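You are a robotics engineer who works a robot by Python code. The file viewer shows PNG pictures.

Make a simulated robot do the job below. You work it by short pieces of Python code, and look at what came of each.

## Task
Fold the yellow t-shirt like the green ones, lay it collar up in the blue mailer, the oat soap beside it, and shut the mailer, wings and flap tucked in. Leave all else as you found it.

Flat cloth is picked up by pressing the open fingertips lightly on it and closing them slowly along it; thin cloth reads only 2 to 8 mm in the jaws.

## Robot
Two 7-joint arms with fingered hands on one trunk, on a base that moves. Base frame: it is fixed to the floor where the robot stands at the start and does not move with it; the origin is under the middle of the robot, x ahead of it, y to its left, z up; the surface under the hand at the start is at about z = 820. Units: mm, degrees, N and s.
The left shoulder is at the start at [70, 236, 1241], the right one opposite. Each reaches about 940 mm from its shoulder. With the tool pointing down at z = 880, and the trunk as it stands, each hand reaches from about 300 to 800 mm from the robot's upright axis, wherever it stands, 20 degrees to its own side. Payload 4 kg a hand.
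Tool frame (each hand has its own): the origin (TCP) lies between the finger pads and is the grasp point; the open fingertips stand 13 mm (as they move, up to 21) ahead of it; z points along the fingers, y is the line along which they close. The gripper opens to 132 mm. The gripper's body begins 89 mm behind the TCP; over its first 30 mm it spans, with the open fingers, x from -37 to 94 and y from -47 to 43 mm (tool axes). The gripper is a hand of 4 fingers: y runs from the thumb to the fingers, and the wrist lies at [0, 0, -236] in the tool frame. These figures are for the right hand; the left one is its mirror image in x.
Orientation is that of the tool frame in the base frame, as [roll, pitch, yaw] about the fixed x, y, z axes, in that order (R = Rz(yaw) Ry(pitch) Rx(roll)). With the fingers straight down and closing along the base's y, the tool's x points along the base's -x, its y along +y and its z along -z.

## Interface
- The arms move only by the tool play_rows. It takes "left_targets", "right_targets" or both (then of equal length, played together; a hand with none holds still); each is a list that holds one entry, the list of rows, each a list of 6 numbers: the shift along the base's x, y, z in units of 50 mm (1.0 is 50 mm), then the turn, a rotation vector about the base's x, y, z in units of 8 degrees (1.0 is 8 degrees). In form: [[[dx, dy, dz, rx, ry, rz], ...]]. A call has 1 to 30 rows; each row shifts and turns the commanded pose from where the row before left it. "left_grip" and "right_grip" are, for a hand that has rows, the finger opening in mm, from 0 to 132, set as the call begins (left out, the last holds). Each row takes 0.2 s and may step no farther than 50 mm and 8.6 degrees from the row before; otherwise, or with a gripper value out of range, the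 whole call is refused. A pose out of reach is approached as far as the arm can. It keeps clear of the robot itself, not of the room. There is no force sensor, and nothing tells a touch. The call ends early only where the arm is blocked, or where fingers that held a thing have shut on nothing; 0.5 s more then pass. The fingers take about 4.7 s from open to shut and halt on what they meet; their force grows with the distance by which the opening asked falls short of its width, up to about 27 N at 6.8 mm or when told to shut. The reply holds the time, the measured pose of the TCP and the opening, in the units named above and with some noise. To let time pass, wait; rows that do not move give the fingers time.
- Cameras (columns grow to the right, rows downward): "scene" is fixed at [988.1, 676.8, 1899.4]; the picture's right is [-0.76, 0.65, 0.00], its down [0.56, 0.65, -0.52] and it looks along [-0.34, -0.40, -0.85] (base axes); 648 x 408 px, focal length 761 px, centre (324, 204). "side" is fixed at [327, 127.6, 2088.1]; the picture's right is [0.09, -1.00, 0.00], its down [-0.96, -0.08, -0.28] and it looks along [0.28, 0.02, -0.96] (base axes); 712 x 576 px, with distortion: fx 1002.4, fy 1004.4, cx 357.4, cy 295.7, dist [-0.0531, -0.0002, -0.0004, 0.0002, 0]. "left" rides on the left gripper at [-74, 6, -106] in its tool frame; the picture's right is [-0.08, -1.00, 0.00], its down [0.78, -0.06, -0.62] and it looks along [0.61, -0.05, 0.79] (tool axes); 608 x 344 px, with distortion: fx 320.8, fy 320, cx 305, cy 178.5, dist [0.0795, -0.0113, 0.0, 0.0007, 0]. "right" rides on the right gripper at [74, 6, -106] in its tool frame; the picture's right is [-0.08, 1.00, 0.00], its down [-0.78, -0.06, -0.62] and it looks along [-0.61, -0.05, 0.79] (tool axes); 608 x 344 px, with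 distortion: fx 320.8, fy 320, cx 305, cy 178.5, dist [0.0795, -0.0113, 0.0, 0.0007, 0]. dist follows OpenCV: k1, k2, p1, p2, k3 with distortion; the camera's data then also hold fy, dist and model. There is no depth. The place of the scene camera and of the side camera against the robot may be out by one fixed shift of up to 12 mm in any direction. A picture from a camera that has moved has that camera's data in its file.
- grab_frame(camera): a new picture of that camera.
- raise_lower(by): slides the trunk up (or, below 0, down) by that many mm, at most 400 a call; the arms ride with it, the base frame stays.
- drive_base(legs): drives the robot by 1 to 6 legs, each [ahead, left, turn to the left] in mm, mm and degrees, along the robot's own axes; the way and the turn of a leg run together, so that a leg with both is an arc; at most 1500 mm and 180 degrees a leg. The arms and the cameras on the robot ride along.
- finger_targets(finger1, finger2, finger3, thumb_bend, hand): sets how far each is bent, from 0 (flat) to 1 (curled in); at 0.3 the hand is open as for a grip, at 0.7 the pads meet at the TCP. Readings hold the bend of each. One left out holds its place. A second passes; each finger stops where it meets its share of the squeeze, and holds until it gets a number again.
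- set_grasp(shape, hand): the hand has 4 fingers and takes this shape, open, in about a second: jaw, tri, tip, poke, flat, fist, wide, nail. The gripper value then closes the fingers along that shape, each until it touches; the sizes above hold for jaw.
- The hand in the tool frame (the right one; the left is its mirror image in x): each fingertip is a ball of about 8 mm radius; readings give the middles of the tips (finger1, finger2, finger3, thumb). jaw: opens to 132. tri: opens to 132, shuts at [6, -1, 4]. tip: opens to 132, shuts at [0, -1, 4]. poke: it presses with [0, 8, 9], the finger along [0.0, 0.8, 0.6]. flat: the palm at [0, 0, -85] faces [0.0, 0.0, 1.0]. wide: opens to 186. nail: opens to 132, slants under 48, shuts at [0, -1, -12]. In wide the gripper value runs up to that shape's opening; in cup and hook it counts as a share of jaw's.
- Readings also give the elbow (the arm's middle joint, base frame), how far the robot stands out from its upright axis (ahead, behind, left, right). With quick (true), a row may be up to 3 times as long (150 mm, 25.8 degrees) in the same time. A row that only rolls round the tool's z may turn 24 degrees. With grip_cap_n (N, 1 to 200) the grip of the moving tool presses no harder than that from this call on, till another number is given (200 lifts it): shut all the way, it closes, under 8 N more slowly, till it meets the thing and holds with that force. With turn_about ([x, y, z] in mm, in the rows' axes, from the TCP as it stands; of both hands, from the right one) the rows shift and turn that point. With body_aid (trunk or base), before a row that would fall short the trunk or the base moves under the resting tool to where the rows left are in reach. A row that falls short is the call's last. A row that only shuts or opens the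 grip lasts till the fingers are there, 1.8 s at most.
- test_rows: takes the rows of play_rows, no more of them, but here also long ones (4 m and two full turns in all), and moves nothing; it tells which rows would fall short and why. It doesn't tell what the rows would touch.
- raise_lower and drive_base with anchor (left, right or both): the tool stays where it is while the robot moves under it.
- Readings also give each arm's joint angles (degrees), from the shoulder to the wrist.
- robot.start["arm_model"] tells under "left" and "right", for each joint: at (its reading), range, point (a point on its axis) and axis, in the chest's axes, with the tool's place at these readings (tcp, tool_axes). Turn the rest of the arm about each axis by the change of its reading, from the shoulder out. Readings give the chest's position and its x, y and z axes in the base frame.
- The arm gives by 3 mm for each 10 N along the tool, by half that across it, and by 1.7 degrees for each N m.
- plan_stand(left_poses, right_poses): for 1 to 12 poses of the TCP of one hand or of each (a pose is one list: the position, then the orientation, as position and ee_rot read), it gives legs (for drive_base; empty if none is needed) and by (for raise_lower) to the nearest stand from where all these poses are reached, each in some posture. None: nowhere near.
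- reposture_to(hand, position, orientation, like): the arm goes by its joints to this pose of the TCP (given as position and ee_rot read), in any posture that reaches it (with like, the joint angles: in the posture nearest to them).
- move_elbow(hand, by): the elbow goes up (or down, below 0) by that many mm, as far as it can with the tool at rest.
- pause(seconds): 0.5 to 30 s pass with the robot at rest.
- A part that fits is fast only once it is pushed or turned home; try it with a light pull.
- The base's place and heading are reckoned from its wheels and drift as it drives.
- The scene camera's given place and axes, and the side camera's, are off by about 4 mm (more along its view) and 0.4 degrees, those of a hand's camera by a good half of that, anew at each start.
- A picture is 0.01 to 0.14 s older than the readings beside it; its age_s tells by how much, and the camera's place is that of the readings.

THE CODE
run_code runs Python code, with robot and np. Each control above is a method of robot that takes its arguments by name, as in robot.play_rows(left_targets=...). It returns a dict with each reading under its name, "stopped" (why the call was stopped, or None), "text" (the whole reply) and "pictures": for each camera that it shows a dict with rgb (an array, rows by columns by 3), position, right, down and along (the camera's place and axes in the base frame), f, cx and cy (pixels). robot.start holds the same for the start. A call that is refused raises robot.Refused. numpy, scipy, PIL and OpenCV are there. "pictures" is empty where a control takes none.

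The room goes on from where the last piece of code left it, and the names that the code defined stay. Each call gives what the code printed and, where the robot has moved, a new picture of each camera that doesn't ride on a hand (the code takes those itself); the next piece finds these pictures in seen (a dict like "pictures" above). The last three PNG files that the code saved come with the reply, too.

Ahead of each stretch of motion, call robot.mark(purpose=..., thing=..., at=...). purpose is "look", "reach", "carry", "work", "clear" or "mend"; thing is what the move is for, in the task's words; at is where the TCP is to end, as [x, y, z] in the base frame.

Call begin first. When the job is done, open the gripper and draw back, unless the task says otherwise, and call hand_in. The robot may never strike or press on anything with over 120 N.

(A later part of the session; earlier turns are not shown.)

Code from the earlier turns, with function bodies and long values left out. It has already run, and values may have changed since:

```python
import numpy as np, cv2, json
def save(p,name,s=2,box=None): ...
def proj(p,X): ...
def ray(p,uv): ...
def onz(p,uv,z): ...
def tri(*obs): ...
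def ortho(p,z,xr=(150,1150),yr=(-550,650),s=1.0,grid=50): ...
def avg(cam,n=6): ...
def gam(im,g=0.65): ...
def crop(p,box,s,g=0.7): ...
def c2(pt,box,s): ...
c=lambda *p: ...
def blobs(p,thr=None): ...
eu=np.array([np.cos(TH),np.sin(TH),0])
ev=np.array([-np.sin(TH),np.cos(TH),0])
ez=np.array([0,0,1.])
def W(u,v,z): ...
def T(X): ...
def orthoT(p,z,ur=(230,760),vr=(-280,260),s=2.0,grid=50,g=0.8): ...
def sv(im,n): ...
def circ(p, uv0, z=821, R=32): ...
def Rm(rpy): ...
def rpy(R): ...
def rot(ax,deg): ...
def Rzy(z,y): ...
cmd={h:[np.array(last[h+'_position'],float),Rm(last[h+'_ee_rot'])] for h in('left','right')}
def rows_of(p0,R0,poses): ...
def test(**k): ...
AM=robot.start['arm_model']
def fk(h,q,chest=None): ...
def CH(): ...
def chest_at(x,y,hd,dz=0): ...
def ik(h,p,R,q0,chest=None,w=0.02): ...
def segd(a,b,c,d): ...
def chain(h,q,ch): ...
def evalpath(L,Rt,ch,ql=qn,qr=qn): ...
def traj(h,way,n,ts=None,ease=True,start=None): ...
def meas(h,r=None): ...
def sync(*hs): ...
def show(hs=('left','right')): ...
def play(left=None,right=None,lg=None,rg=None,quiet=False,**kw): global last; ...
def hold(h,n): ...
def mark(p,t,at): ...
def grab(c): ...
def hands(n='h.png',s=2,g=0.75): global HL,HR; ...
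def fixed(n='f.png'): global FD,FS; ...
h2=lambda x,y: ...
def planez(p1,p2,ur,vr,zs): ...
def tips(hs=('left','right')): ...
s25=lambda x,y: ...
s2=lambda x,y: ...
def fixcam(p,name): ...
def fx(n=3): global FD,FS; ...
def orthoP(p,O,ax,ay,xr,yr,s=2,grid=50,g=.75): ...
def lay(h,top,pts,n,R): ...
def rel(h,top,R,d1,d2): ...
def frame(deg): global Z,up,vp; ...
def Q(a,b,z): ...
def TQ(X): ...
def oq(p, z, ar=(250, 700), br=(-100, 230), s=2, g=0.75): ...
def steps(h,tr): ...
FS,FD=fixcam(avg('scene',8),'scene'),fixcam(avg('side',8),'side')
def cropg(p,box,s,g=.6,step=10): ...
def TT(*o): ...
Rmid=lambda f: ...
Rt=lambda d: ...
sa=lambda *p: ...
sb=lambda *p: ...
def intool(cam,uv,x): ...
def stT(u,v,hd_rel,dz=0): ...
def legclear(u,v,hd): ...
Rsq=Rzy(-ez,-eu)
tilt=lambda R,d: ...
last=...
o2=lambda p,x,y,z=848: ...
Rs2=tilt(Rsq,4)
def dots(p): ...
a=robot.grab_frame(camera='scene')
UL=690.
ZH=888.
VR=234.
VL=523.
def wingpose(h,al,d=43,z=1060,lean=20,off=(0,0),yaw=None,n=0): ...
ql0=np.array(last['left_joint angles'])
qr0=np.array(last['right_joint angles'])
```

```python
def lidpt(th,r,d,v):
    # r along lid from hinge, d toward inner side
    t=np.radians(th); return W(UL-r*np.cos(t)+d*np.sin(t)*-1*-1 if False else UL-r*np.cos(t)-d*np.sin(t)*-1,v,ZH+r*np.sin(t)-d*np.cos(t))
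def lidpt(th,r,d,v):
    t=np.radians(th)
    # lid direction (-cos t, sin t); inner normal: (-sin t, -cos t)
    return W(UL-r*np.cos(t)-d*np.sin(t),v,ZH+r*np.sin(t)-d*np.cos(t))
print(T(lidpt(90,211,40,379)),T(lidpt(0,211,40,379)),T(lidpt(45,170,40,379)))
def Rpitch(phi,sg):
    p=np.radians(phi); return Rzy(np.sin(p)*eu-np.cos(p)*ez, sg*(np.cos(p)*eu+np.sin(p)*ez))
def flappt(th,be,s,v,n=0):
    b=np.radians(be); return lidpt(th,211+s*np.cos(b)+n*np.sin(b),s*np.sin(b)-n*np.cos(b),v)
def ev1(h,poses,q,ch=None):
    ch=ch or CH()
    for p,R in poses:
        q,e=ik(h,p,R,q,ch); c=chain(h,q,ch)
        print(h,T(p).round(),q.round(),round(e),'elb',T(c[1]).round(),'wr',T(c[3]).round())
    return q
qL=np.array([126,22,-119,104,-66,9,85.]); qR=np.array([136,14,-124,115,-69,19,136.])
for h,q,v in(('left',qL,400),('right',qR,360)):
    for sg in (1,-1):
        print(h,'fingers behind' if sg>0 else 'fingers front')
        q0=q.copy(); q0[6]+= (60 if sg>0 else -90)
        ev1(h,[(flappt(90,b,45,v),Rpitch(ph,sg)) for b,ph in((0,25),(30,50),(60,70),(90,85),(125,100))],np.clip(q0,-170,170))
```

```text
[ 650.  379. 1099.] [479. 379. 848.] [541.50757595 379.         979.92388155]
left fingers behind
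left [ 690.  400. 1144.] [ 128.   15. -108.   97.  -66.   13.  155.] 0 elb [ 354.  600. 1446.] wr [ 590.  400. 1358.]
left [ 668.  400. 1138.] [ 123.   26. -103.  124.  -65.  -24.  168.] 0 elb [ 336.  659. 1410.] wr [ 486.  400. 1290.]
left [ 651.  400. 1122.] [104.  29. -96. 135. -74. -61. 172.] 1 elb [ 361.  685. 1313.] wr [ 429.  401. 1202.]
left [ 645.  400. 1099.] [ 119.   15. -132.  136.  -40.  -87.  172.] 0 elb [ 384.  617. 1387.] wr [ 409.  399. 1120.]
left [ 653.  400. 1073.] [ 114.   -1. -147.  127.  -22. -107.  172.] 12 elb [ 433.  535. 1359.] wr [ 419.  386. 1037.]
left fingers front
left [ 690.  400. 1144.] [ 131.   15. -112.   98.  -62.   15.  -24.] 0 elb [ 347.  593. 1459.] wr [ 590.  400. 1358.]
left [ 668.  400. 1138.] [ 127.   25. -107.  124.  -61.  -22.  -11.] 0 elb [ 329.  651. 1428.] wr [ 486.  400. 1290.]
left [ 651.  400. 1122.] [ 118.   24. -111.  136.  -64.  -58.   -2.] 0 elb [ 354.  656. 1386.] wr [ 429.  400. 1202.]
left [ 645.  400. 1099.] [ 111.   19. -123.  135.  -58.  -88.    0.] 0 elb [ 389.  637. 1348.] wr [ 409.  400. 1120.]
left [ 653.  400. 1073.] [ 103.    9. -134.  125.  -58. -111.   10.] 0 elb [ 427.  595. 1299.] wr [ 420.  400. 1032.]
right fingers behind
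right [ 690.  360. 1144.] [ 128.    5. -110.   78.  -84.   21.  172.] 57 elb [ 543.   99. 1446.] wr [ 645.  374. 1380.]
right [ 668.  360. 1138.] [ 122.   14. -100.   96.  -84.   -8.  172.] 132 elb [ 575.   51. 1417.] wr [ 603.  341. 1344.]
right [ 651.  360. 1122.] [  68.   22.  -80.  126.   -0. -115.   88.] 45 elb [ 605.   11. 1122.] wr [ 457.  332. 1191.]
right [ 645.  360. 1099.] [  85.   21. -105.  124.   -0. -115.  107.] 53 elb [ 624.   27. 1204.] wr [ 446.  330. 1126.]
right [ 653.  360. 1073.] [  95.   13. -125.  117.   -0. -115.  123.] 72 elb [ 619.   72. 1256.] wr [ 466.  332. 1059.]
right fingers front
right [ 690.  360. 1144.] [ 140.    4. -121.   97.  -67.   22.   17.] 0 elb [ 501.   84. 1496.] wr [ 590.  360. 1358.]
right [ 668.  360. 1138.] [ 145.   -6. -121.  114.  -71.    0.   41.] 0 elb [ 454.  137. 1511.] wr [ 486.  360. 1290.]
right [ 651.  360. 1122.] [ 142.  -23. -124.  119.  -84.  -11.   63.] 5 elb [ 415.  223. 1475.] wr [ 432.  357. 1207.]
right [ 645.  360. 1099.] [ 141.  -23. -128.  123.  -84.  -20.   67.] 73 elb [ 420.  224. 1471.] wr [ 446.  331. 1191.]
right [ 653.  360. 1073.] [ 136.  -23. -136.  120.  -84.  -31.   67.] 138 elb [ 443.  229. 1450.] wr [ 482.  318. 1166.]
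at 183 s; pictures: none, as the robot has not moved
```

```python
gl,gr=wingpose('left',0),wingpose('right',0)
pl=gl[0]-50*gl[1][:,2]; pr=gr[0]-50*gr[1][:,2]
N=18
tr_r=traj('right',[(W(565,430,1000),Rs2),(W(580,260,1105),None),(W(630,180,1118),gr[1]),(pr,gr[1])],N)
tr_l=traj('left',[(W(560,630,1105),None),(pl,gl[1])],N)
print(steps('right',tr_r),steps('left',tr_l))
for (a,Ra),(b,Rb) in zip(tr_l,tr_r): print(T(a).round(),T(b).round())
r=test(left=tr_l,right=tr_r)
```

```text
(np.float64(39.2), np.float64(4.7)) (np.float64(23.4), np.float64(3.0))
[ 438.  668. 1045.] [565. 460. 951.]
[ 450.  664. 1053.] [565. 452. 967.]
[ 465.  660. 1062.] [565. 441. 985.]
[ 482.  655. 1073.] [ 565.  427. 1004.]
[ 500.  649. 1084.] [ 566.  405. 1024.]
[ 520.  643. 1094.] [ 567.  378. 1045.]
[ 541.  636. 1102.] [ 568.  345. 1067.]
[ 561.  630. 1105.] [ 571.  311. 1085.]
[ 581.  623. 1106.] [ 576.  279. 1099.]
[ 600.  617. 1106.] [ 582.  253. 1106.]
[ 617.  610. 1106.] [ 591.  231. 1111.]
[ 634.  605. 1107.] [ 602.  212. 1115.]
[ 648.  599. 1107.] [ 613.  197. 1117.]
[ 661.  595. 1107.] [ 624.  185. 1118.]
[ 671.  591. 1107.] [ 637.  177. 1117.]
[ 679.  587. 1107.] [ 657.  174. 1114.]
[ 686.  585. 1107.] [ 676.  174. 1110.]
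[ 690.  583. 1107.] [ 690.  174. 1107.]
every row is in reach
left fingertips at the last pose, as now bent (base frame): [[791.0, 400.0, 1095.0], [786.0, 379.0, 1103.0], [779.0, 359.0, 1110.0], [864.0, 357.0, 1104.0]]
right fingertips at the last pose, as now bent (base frame): [[655.0, -28.0, 1094.0], [660.0, -7.0, 1102.0], [666.0, 14.0, 1109.0], [764.0, -38.0, 1103.0]]
at 183 s; pictures: scene, side
```

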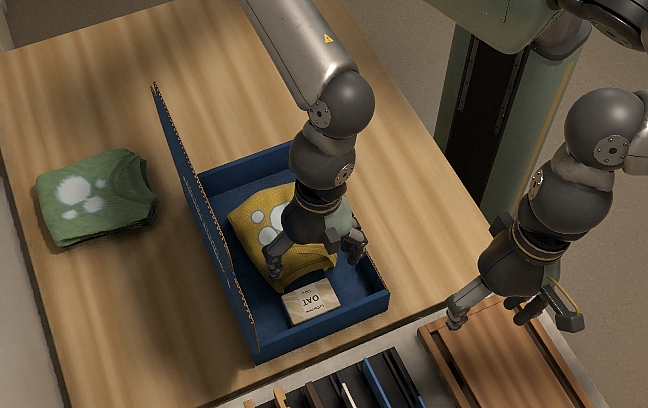

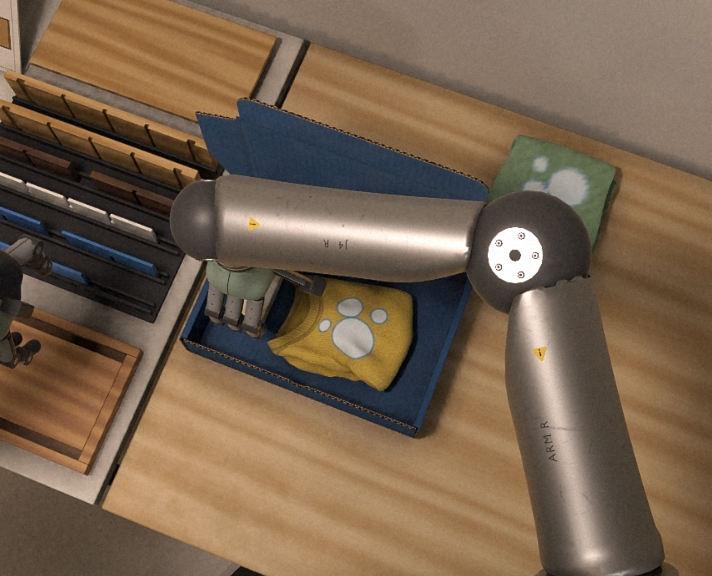

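```python
mark('reach','mailer wings',gr[0])
play(left=tr_l,right=tr_r,lg=44,rg=44)
hands(); fx(2)
def overlay(p,pts,s=2,g=0.75,col=(255,255,0)):
    im=np.ascontiguousarray(gam(cv2.resize(p['rgb'],None,fx=s,fy=s,interpolation=cv2.INTER_CUBIC),g))
    for poly in pts:
        P=np.concatenate([np.linspace(a,b,12) for a,b in zip(poly[:-1],poly[1:])])
        ok=((P-np.array(p['position']))@np.array(p['along']))>15
        uv=(proj(p,P)+.5)*s-.5
        for x,y in uv[ok]:
            if abs(x)<5000 and abs(y)<5000: cv2.circle(im,(int(round(x)),int(round(y))),1,col,-1)
    return im
PROF=[(5,0),(5,13),(32,34),(62,47),(92,54),(186,54),(207,0)]
def model(th=90,al=0,ar=0,be=0):
    out=[]
    for s,v0,a in((1,VL,al),(-1,VR,ar)):
        a=np.radians(a); out.append([lidpt(th,r,d*np.sin(a),v0+s*d*np.cos(a)) for r,d in PROF])
    out.append([lidpt(th,0,0,VL),lidpt(th,211,0,VL),lidpt(th,211,0,VR),lidpt(th,0,0,VR)])
    out.append([flappt(th,be,0,519),flappt(th,be,56,519),flappt(th,be,56,239),flappt(th,be,0,239)])
    out.append([W(690,222,889),W(476,222,889),W(476,535,889),W(690,535,889)])
    out.append([W(690,231,889),W(480,231,889),W(480,527,889),W(690,527,889)])
    return out
sv(np.vstack([overlay(HL,model()),overlay(HR,model())]),'h.png')
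```

```text
left T [ 691.   582.8 1106.7] err [ 1.  -0.3 -0.3] rot [-0.  -0.1  0.1] open 43.5 bend [0.57, 0.57, 0.57, 0.57] q [ 121.   15. -134.   54.  -72.   63.  -71.]
right T [ 689.9  173.3 1106.9] err [-0.1 -0.6 -0.1] rot [ 0.1  0.2 -0.1] open 44.4 bend [0.57, 0.57, 0.57, 0.56] q [ 133.   54. -117.  112.  -68.   30.   -7.]
t 187.5 stopped None chest [186.8, 155.9, 1241.8]
at 188 s; pictures: scene, side, h.png
```

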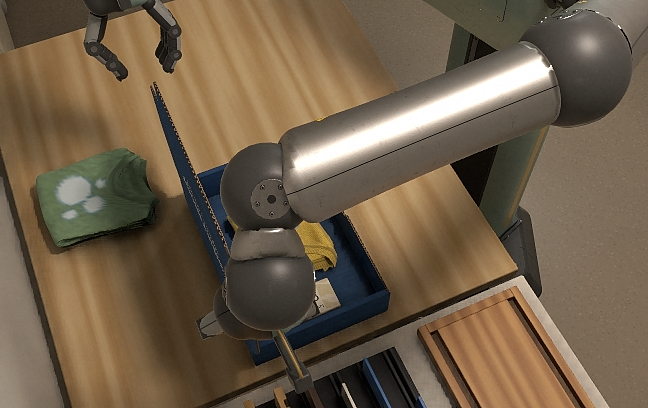

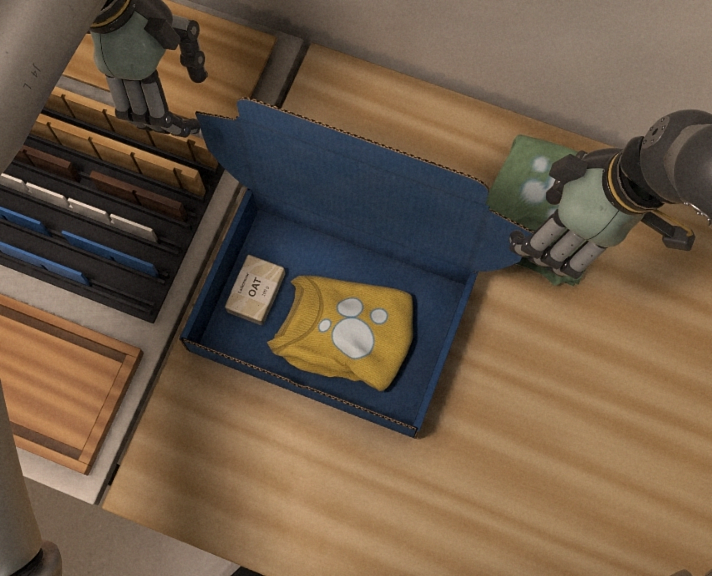

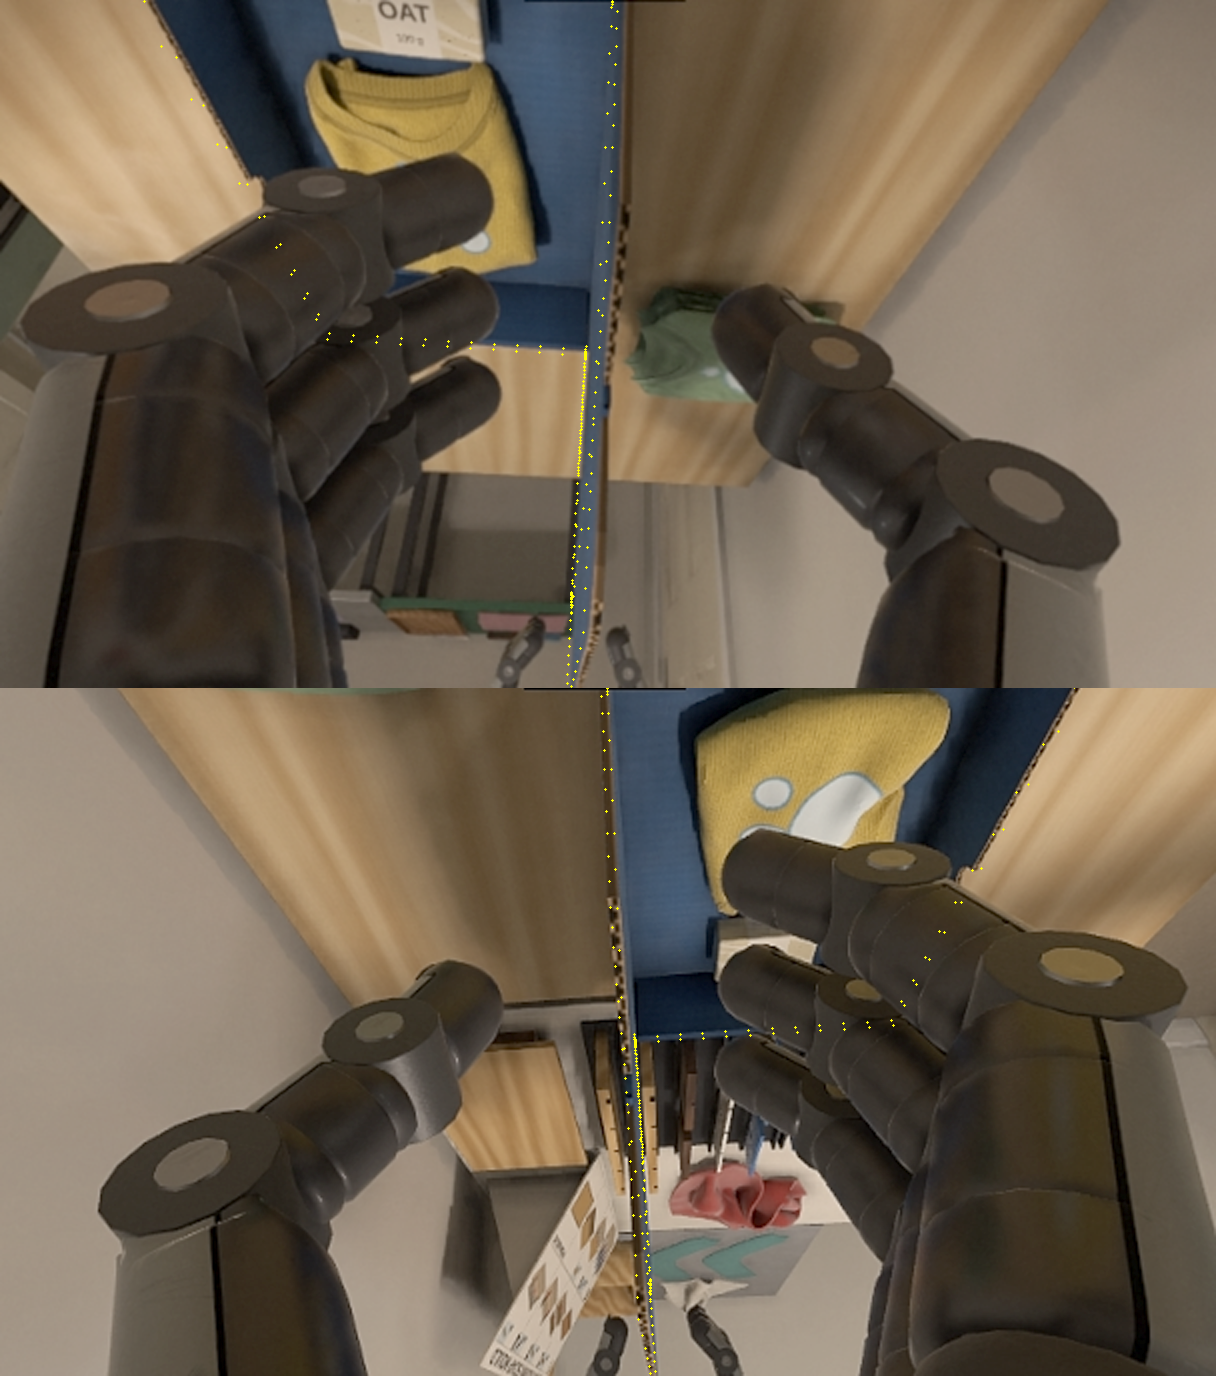

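```python
for h,p,v in(('left',HL,VL+54),('right',HR,VR-54)):
    print(h,(proj(p,np.array([lidpt(90,186,0,v),lidpt(90,207,0,VL if h=='left' else VR)]))+.5)*2)
def tipsW(h):
    p,R=meas(h); return np.array([p+R@np.array(t) for t in last[h+'_fingertips']])
def ovt(p,s,pts,box):
    im=overlay(p,pts,s=s)
    for h in('left','right'):
        for t in tipsW(h):
            x,y=(proj(p,t[None])[0]+.5)*s-.5
            cv2.circle(im,(int(x),int(y)),3,(255,0,0),-1)
    x0,y0,x1,y1=box; return im[int(y0*s):int(y1*s),int(x0*s):int(x1*s)]
a=ovt(FD,5,model(),(80,40,300,200)); b=ovt(FD,5,model(),(420,140,640,300))
sv(np.vstack([a,b]),'a.png')
sv(ovt(FS,6,model(),(60,20,260,200)),'b.png')
```

```text
left [[609.97629991 222.02375707]
 [594.52312813 406.11379084]]
right [[610.23539736 219.62063053]
 [626.50990541 404.5096614 ]]
at 188 s; pictures: a.png, b.png
```

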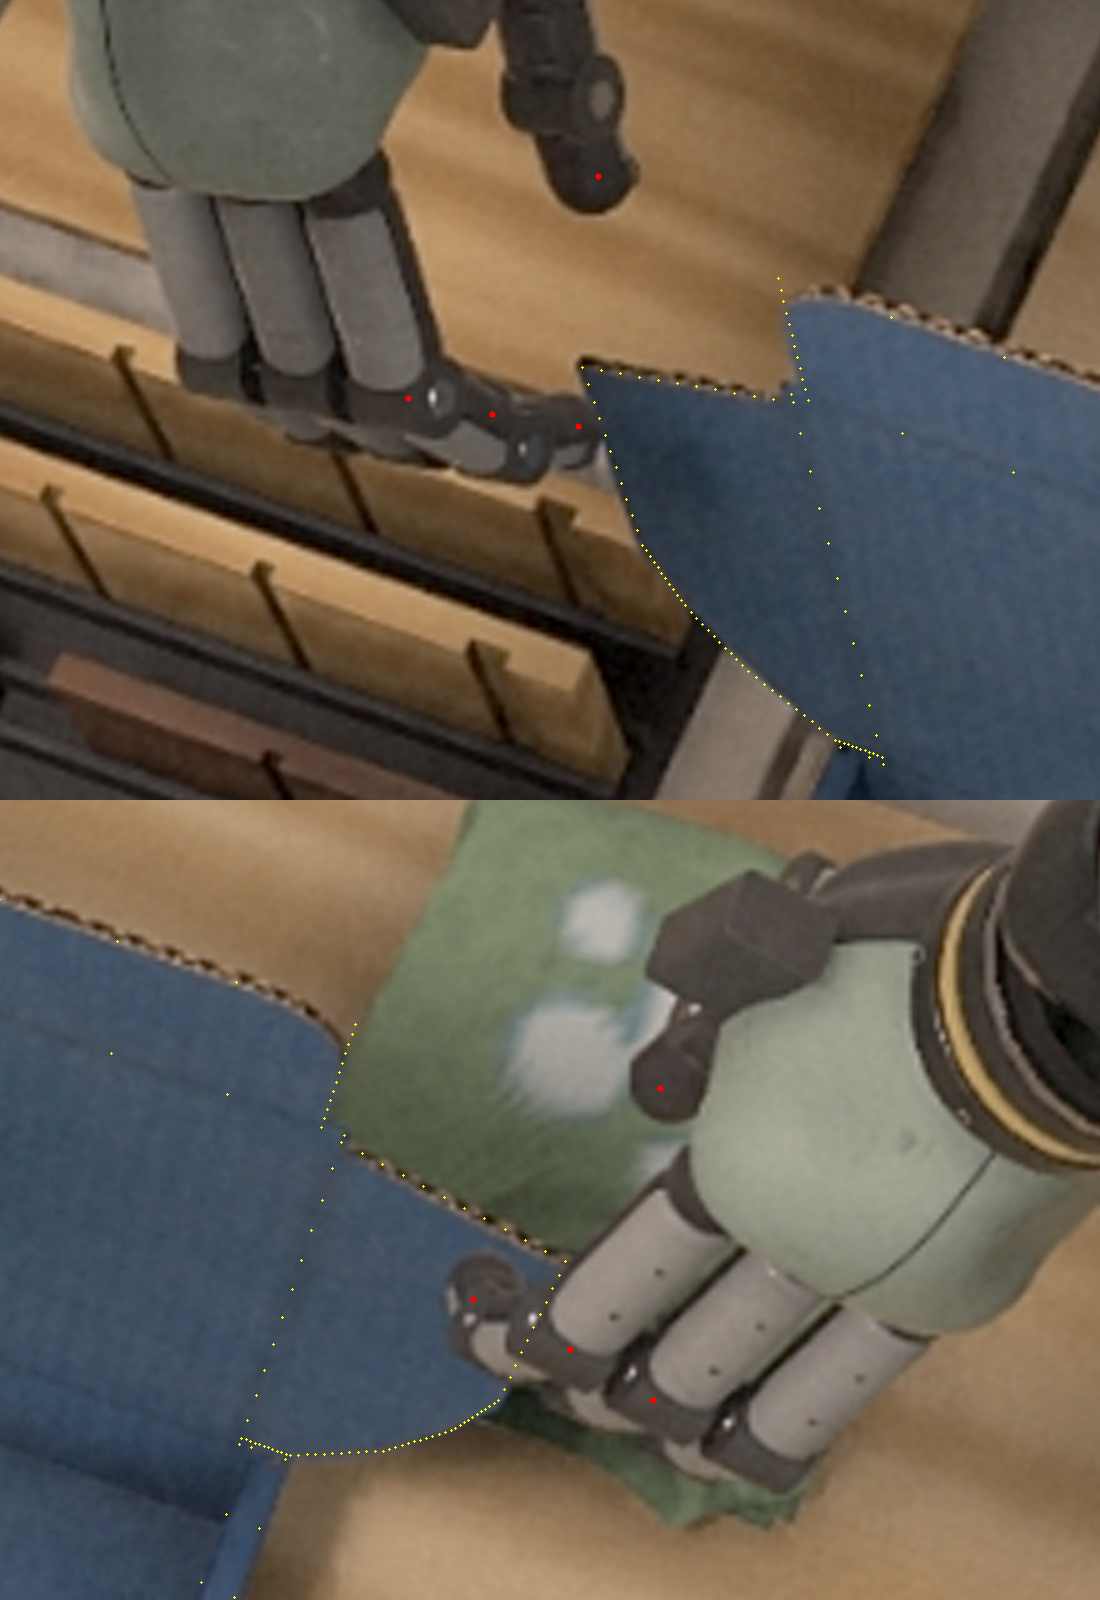

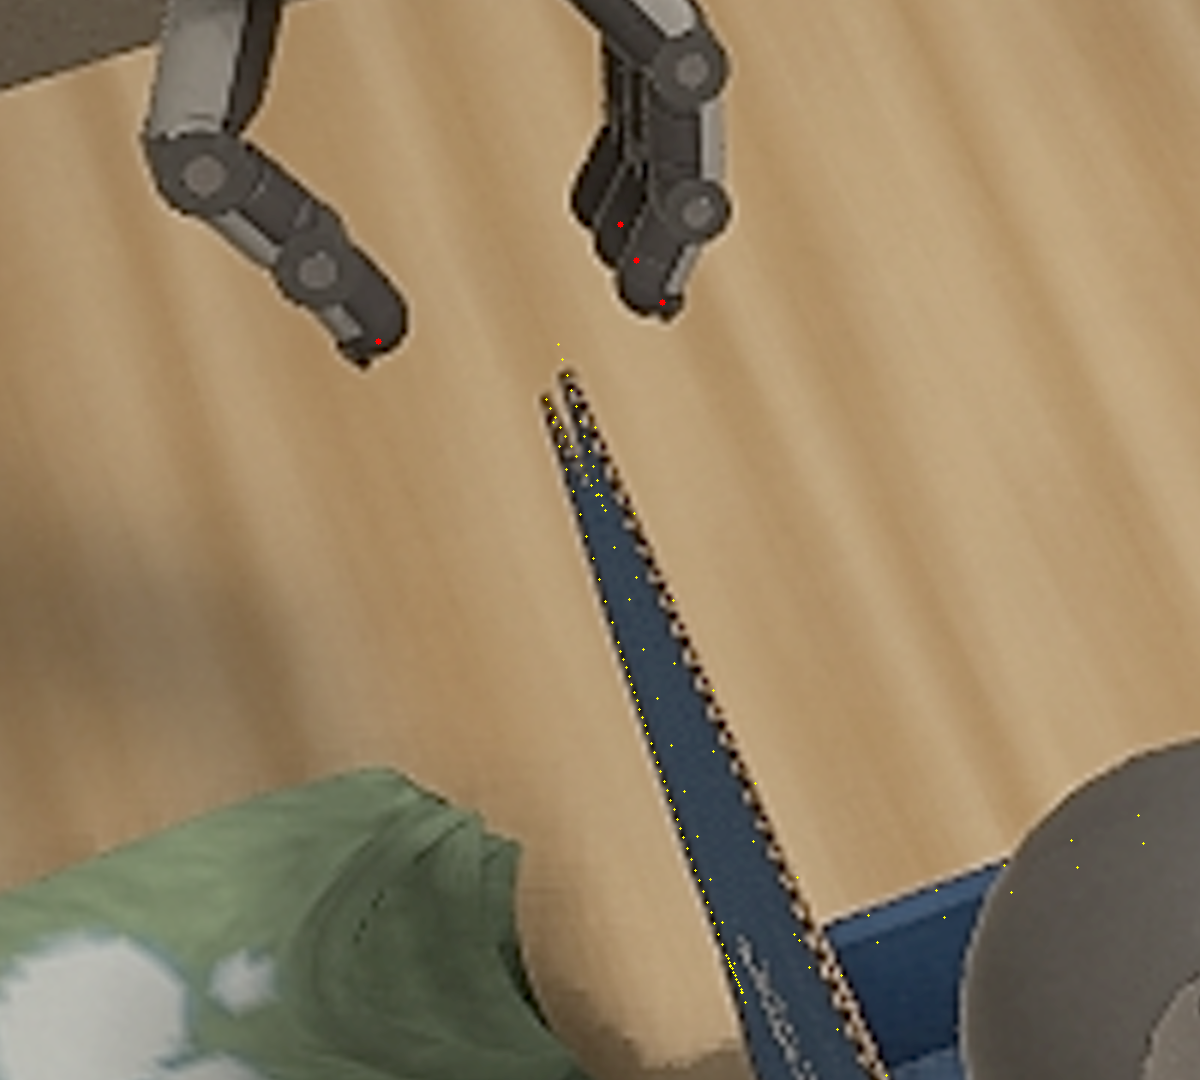

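```python
OFF={'left':(2.5,1.),'right':(-1.,0.)}
wp=lambda h,al,**k: wingpose(h,al,**{**dict(z=1058,d=42,off=OFF[h]),**k})
gl,gr=wp('left',0),wp('right',0)
mark('reach','mailer wings',gr[0])
tl=traj('left',[gl],4); tr_=traj('right',[gr],4)
play(left=tl+[tl[-1]]*5,right=tr_+[tr_[-1]]*5,lg=2,rg=2)
print(last['left_fingertips'],last['right_fingertips'])
hands()
```

```text
left T [ 693.6  565.2 1058.1] err [ 1.1 -0.8  0.1] rot [-0.  -0.1 -0.1] open 0.0 bend [0.77, 0.7, 0.71, 0.7] q [ 116.   18. -127.   59.  -69.   54.  -66.]
right T [ 688.6  192.2 1058. ] err [-0.4  0.2  0. ] rot [0.1 0.2 0.2] open 0.6 bend [0.78, 0.7, 0.71, 0.7] q [ 127.   52. -119.  114.  -62.   24.   -5.]
t 190.5 stopped None chest [187.2, 155.8, 1241.8]
[[-23.2, -6.0, -2.3], [0.0, 8.3, 5.3], [23.1, 5.2, 3.5], [-0.5, -6.4, 2.0]] [[23.1, -8.0, -2.2], [0.6, 8.1, 4.8], [-22.1, 4.7, 3.9], [-0.1, -7.6, 0.8]]
at 191 s; pictures: scene, side, h.png
```

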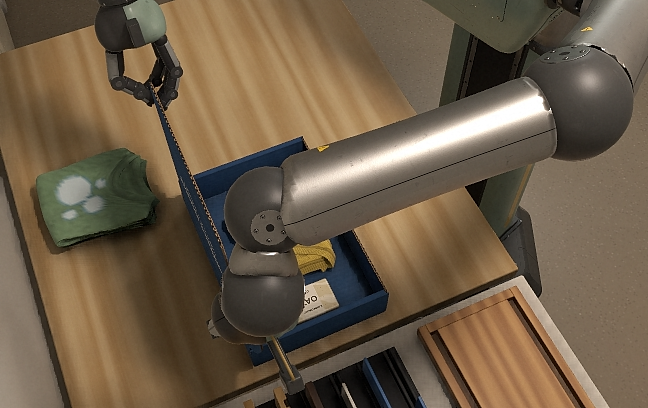

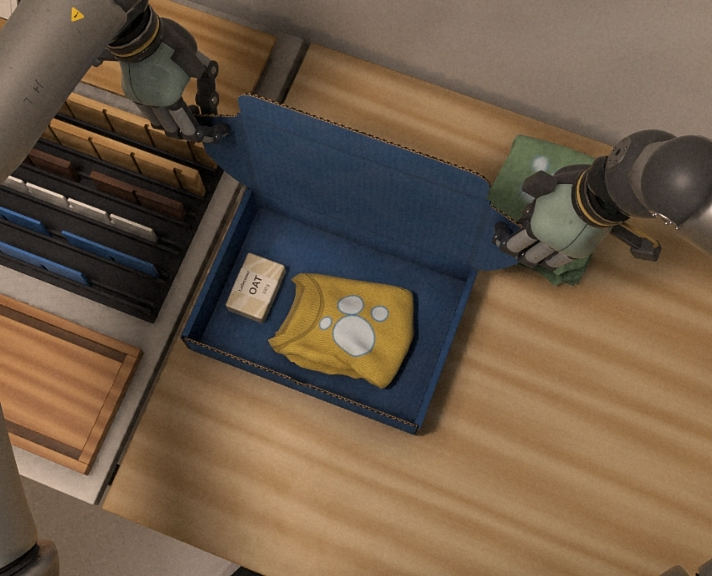

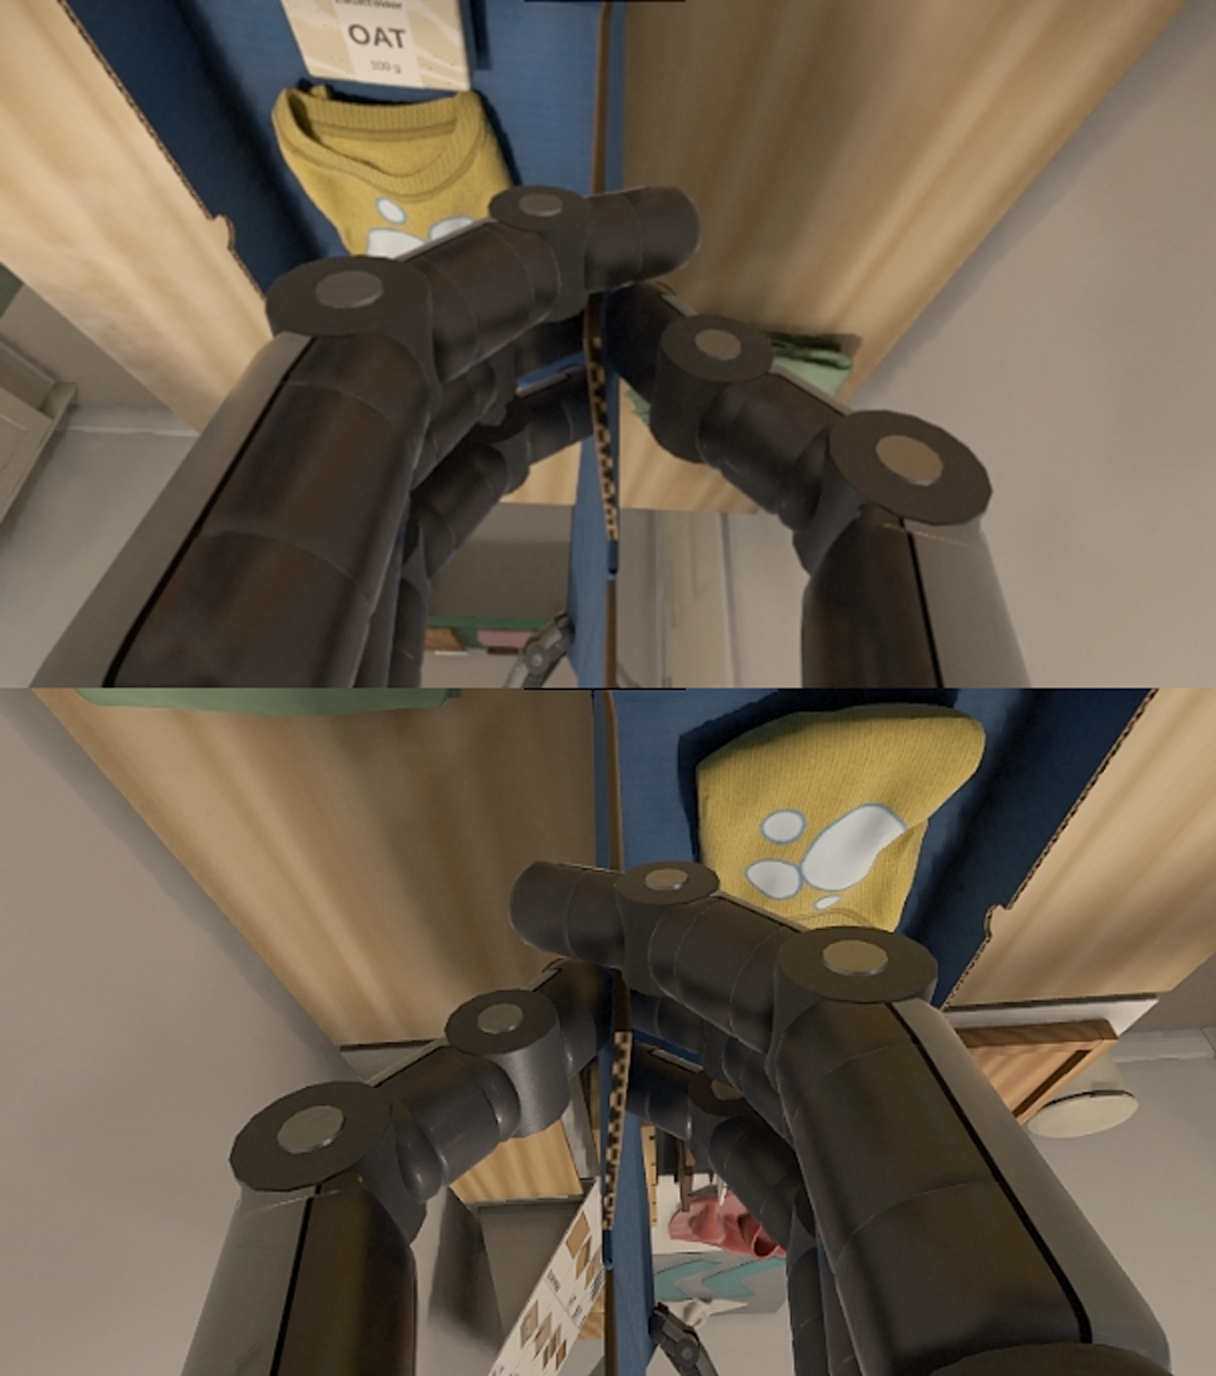

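```python
FS0,FD0=FS,FD
fx(3)
def px2(x,y): return ((x+.5)/2-.5,(y+.5)/2-.5)
for h,p,c,hh in(('left',HL,(594,335),(613,545)),('right',HR,(624,345),(607,547))):
    print(h,'corner',T(onz(p,px2(*c),1075)).round(1),'hinge',T(onz(p,px2(*hh),1095)).round(1))
def shift(p0,p1,z,ur,vr):
    a=orthoT(p0,z,ur,vr,2.0,0).astype(np.float32).mean(2); b=orthoT(p1,z,ur,vr,2.0,0).astype(np.float32).mean(2)
    win=cv2.createHanningWindow(a.shape[::-1],cv2.CV_32F)
    (dx,dy),r=cv2.phaseCorrelate(a,b,win); return round(-dy/2,1),round(-dx/2,1),round(r,2)
print('shirt du,dv',shift(FD0,FD,858,(500,650),(270,450)))
print('soap',shift(FD0,FD,850,(520,640),(440,520)))
print('front right',shift(FD0,FD,889,(440,520),(190,270)))
print('front left',shift(FD0,FD,889,(440,520),(490,560)))
print('green',shift(FS0,FS,860,(740,900),(80,250)))
sv(np.hstack([orthoT(FD0,889,(440,740),(190,570),1.6),orthoT(FD,889,(440,740),(190,570),1.6)]),'a.png')
```

```text
left corner [ 689.4  584.7 1075. ] hinge [ 696.6  535.9 1095. ]
right corner [ 686.2  176.1 1075. ] hinge [ 693.1  222.5 1095. ]
shirt du,dv (3.2, 0.2, 0.91)
soap (2.8, 0.2, 0.87)
front right (4.9, 7.4, 0.04)
front left (2.4, -0.3, 0.9)
green (0.0, -0.0, 1.01)
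at 191 s; pictures: a.png
```

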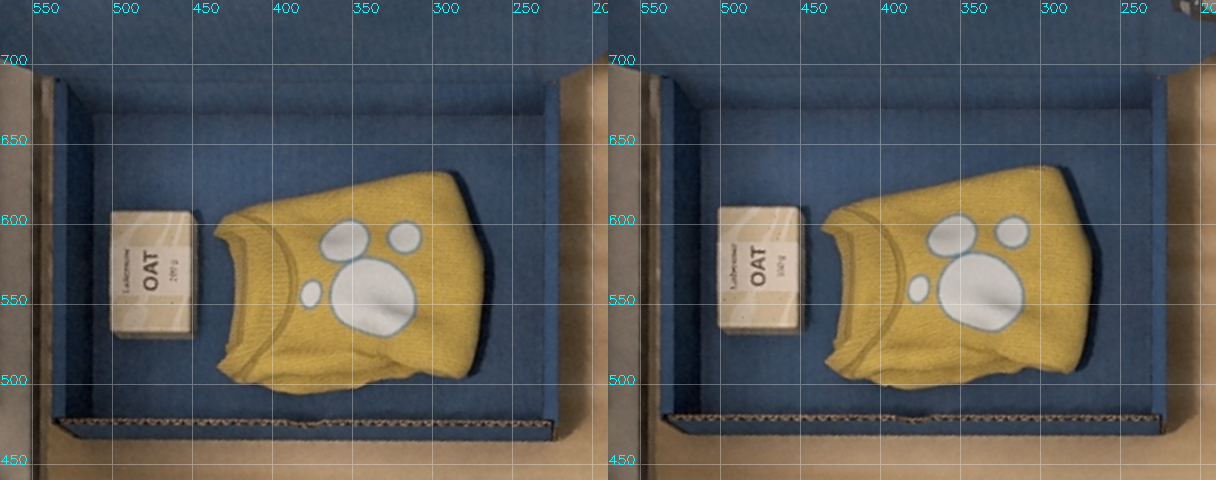

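```python
def wp2(h,al,du=0,**k):
    o=OFF[h]; return wingpose(h,al,**{**dict(z=1058,d=42,off=(o[0]+4+du,o[1]),n=4),**k})
N=17
s=np.arange(1,N+1)/N; s=0.4*s+0.6*(1-np.cos(np.pi*s))/2
A=96
tl=[wp2('left',A*x,du=-6*x) for x in s]; tr_=[wp2('right',A*x,du=-6*x) for x in s]
print(steps('left',tl),steps('right',tr_))
r=test(left=tl,right=tr_)
if 'every row' in r['text']:
    mark('work','mailer wings',tr_[-1][0])
    FS1,FD1=FS,FD
    play(left=tl,right=tr_)
    print(last['left_fingertips'],last['right_fingertips'])
    hands(); fx(2)
    print('front left',shift(FD1,FD,889,(440,520),(490,560)))
```

```text
(np.float64(5.9), np.float64(7.6)) (np.float64(5.9), np.float64(7.6))
every row is in reach
left fingertips at the last pose, as now bent (base frame): [[746.0, 327.0, 1052.0], [767.0, 308.0, 1054.0], [788.0, 307.0, 1063.0], [769.0, 323.0, 1057.0]]
right fingertips at the last pose, as now bent (base frame): [[664.0, 55.0, 1051.0], [692.0, 61.0, 1053.0], [710.0, 50.0, 1062.0], [685.0, 47.0, 1057.0]]
left T [ 649.3  515.7 1059. ] err [0.1 0.1 1. ] rot [-0.1 -0.1 -0.2] open 0.0 bend [0.77, 0.7, 0.71, 0.7] q [ 118.   32. -107.  105.  -72.    5.   60.]
right T [ 645.2  241.9 1057.7] err [-0.4 -0.5 -0.3] rot [-0.3  0.1  0.3] open 0.0 bend [0.78, 0.7, 0.71, 0.71] q [ 134.   22. -119.  123.  -71.   11.  120.]
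t 195.2 stopped None chest [186.6, 156.8, 1240.7]
[[-23.2, -6.0, -2.3], [0.8, 7.0, 4.5], [23.4, 5.3, 3.3], [-0.5, -6.4, 2.0]] [[23.0, -7.6, -0.9], [0.6, 8.1, 4.8], [-22.1, 4.7, 3.9], [-0.5, -7.3, 2.3]]
front left (-8.4, -6.8, 0.66)
at 195 s; pictures: scene, side, h.png
```

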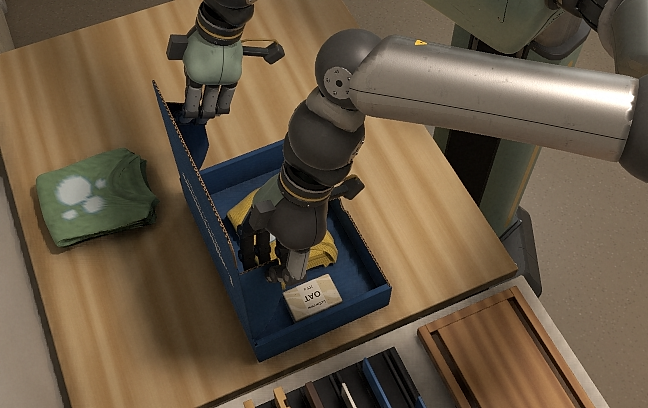

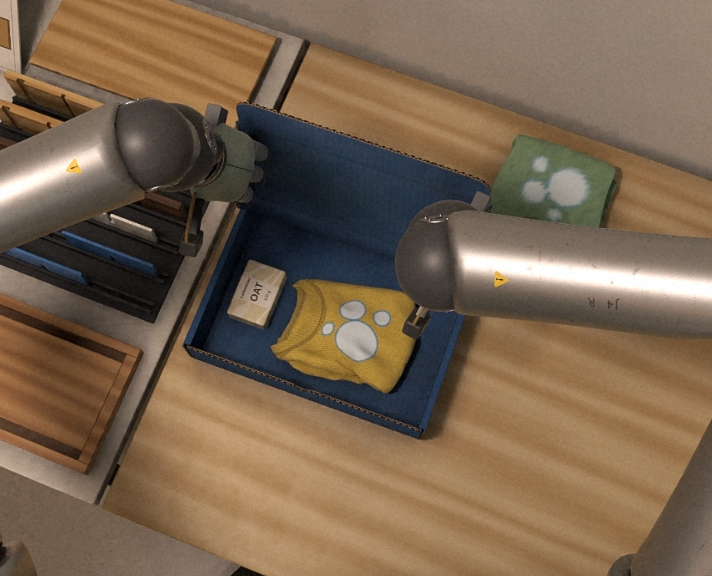

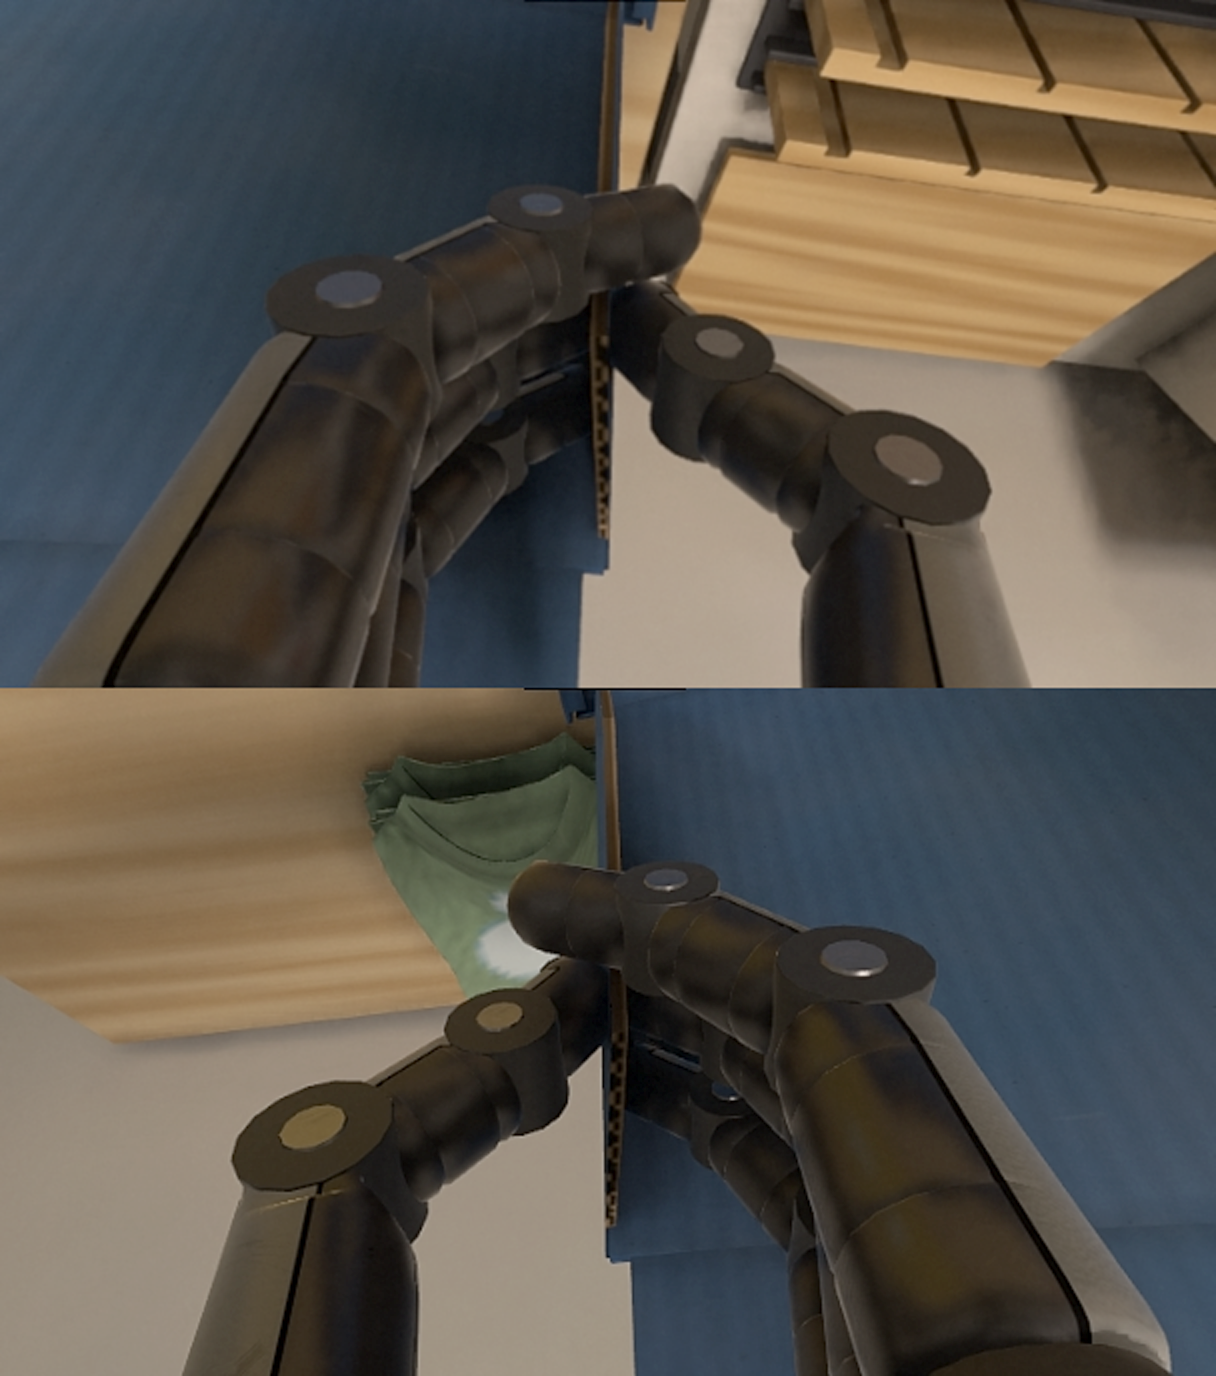

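```python
mark('clear','mailer wings',cmd['right'][0])
FS2,FD2=FS,FD
play(left=hold('left',7),right=hold('right',7),lg=46,rg=46)
print(last['left_fingertips'],last['right_fingertips'])
hands(); fx(2)
print('front left',shift(FD2,FD,889,(440,520),(490,560)))
```

```text
left T [ 649.5  516.1 1058.3] err [0.4 0.5 0.3] rot [0.  0.  0.1] open 46.1 bend [0.56, 0.56, 0.56, 0.56] q [ 118.   32. -107.  105.  -72.    5.   60.]
right T [ 645.6  241.3 1057.8] err [-0.  -1.1 -0.2] rot [-0.3  0.  -0. ] open 47.0 bend [0.56, 0.56, 0.56, 0.55] q [ 134.   22. -119.  123.  -71.   11.  120.]
t 199.1 stopped None chest [186.6, 156.9, 1240.7]
[[-23.2, 30.3, 4.2], [-0.1, 31.0, 6.5], [23.2, 30.9, 4.7], [0.2, -33.4, 3.9]] [[23.4, 30.8, 5.0], [0.2, 29.7, 4.5], [-23.0, 30.8, 4.4], [0.4, -34.5, 3.6]]
front left (0.5, -0.1, 0.71)
at 199 s; pictures: scene, side, h.png
```

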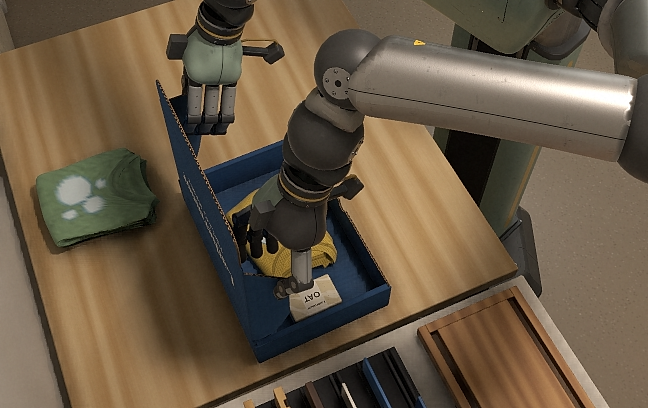

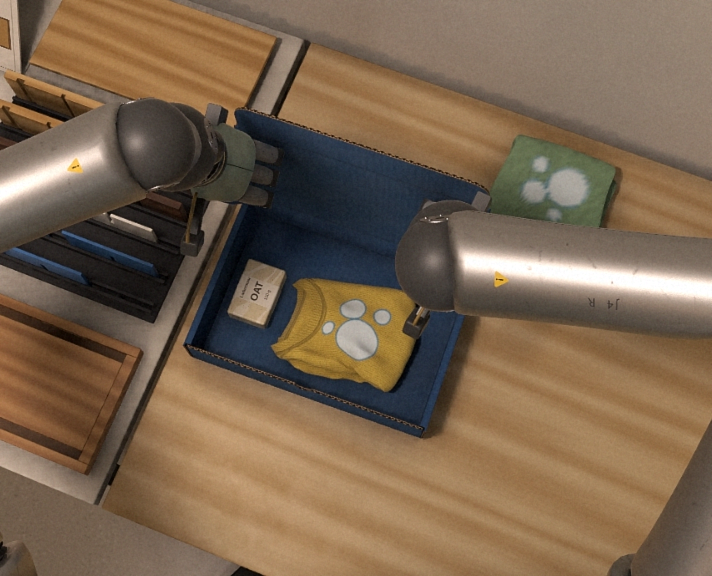

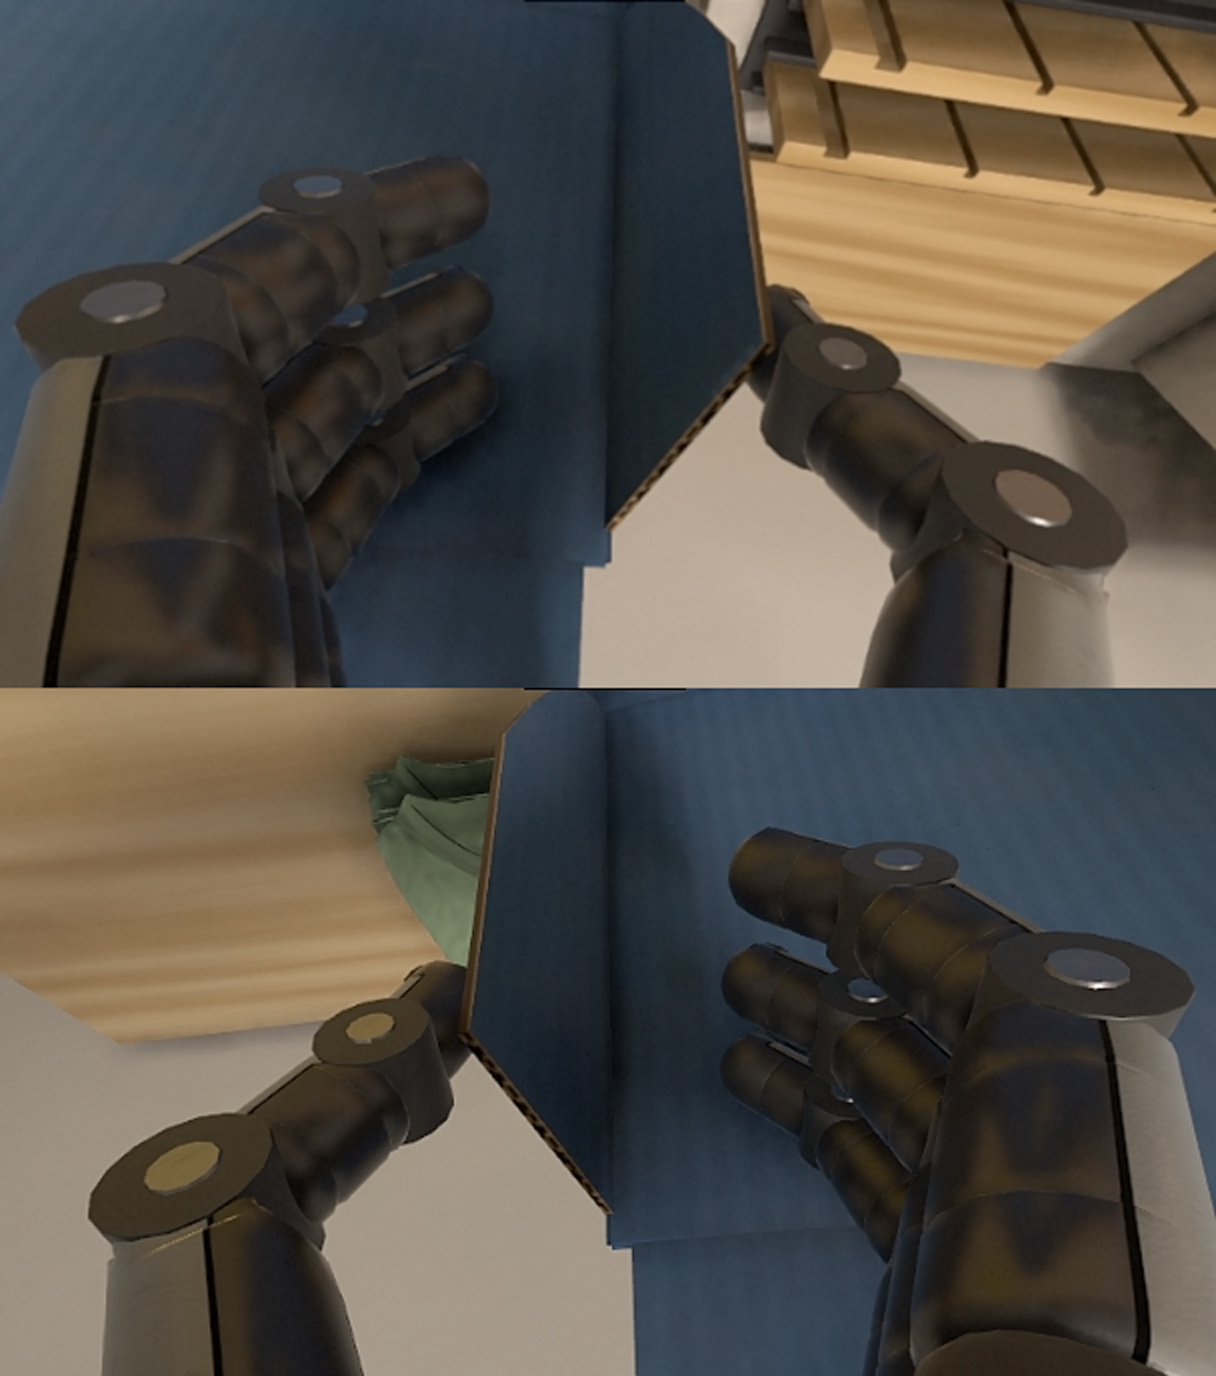

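```python
for h,p,c,hh,lo in(('left',HL,(768,343),(609,530),(731,44)),('right',HR,(466,1036-688),(611,1214-688),(503,735-688))):
    for dz in (0,-3):
        C=T(onz(p,px2(*c),1074+dz)); Hh=T(onz(p,px2(*hh),1095+dz)); L=T(onz(p,px2(*lo),980+dz))
        print(h,dz,C.round(1),Hh.round(1),L.round(1),'len',np.linalg.norm((C-Hh)[:2]).round(1),'ang',np.degrees(np.arctan2(Hh[0]-C[0],abs(C[1]-Hh[1]))).round(1))
    print('thumb',T(tipsW(h)[3]).round(1))
def cz(p,box,s,g=0.6):
    x0,y0,x1,y1=box; return gam(cv2.resize(p['rgb'][y0:y1,x0:x1],None,fx=s,fy=s,interpolation=cv2.INTER_CUBIC),g)
sv(np.hstack([cz(FS,(140,60,240,180),6),cz(FS,(220,220,320,340),6)]),'a.png')
sv(np.hstack([cz(HL,(340,110,440,220),6),cz(HR,(180,110,280,220),6)]),'b.png')
```

```text
left 0 [ 628.6  539.6 1074. ] [ 668.8  520.6 1095. ] [635.6 542.2 980. ] len 44.4 ang 64.7
left -3 [ 632.8  541.6 1071. ] [ 678.4  522.3 1092. ] [637.4 543.1 977. ] len 49.6 ang 67.0
thumb [ 647.5  549.5 1054.7]
right 0 [ 626.4  220.5 1074. ] [ 661.   238.4 1095. ] [633.2 218.5 980. ] len 38.9 ang 62.7
right -3 [ 630.8  218.5 1071. ] [ 670.5  236.7 1092. ] [635.  217.7 977. ] len 43.7 ang 65.4
thumb [ 642.8  206.9 1054.5]
at 199 s; pictures: a.png, b.png
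```

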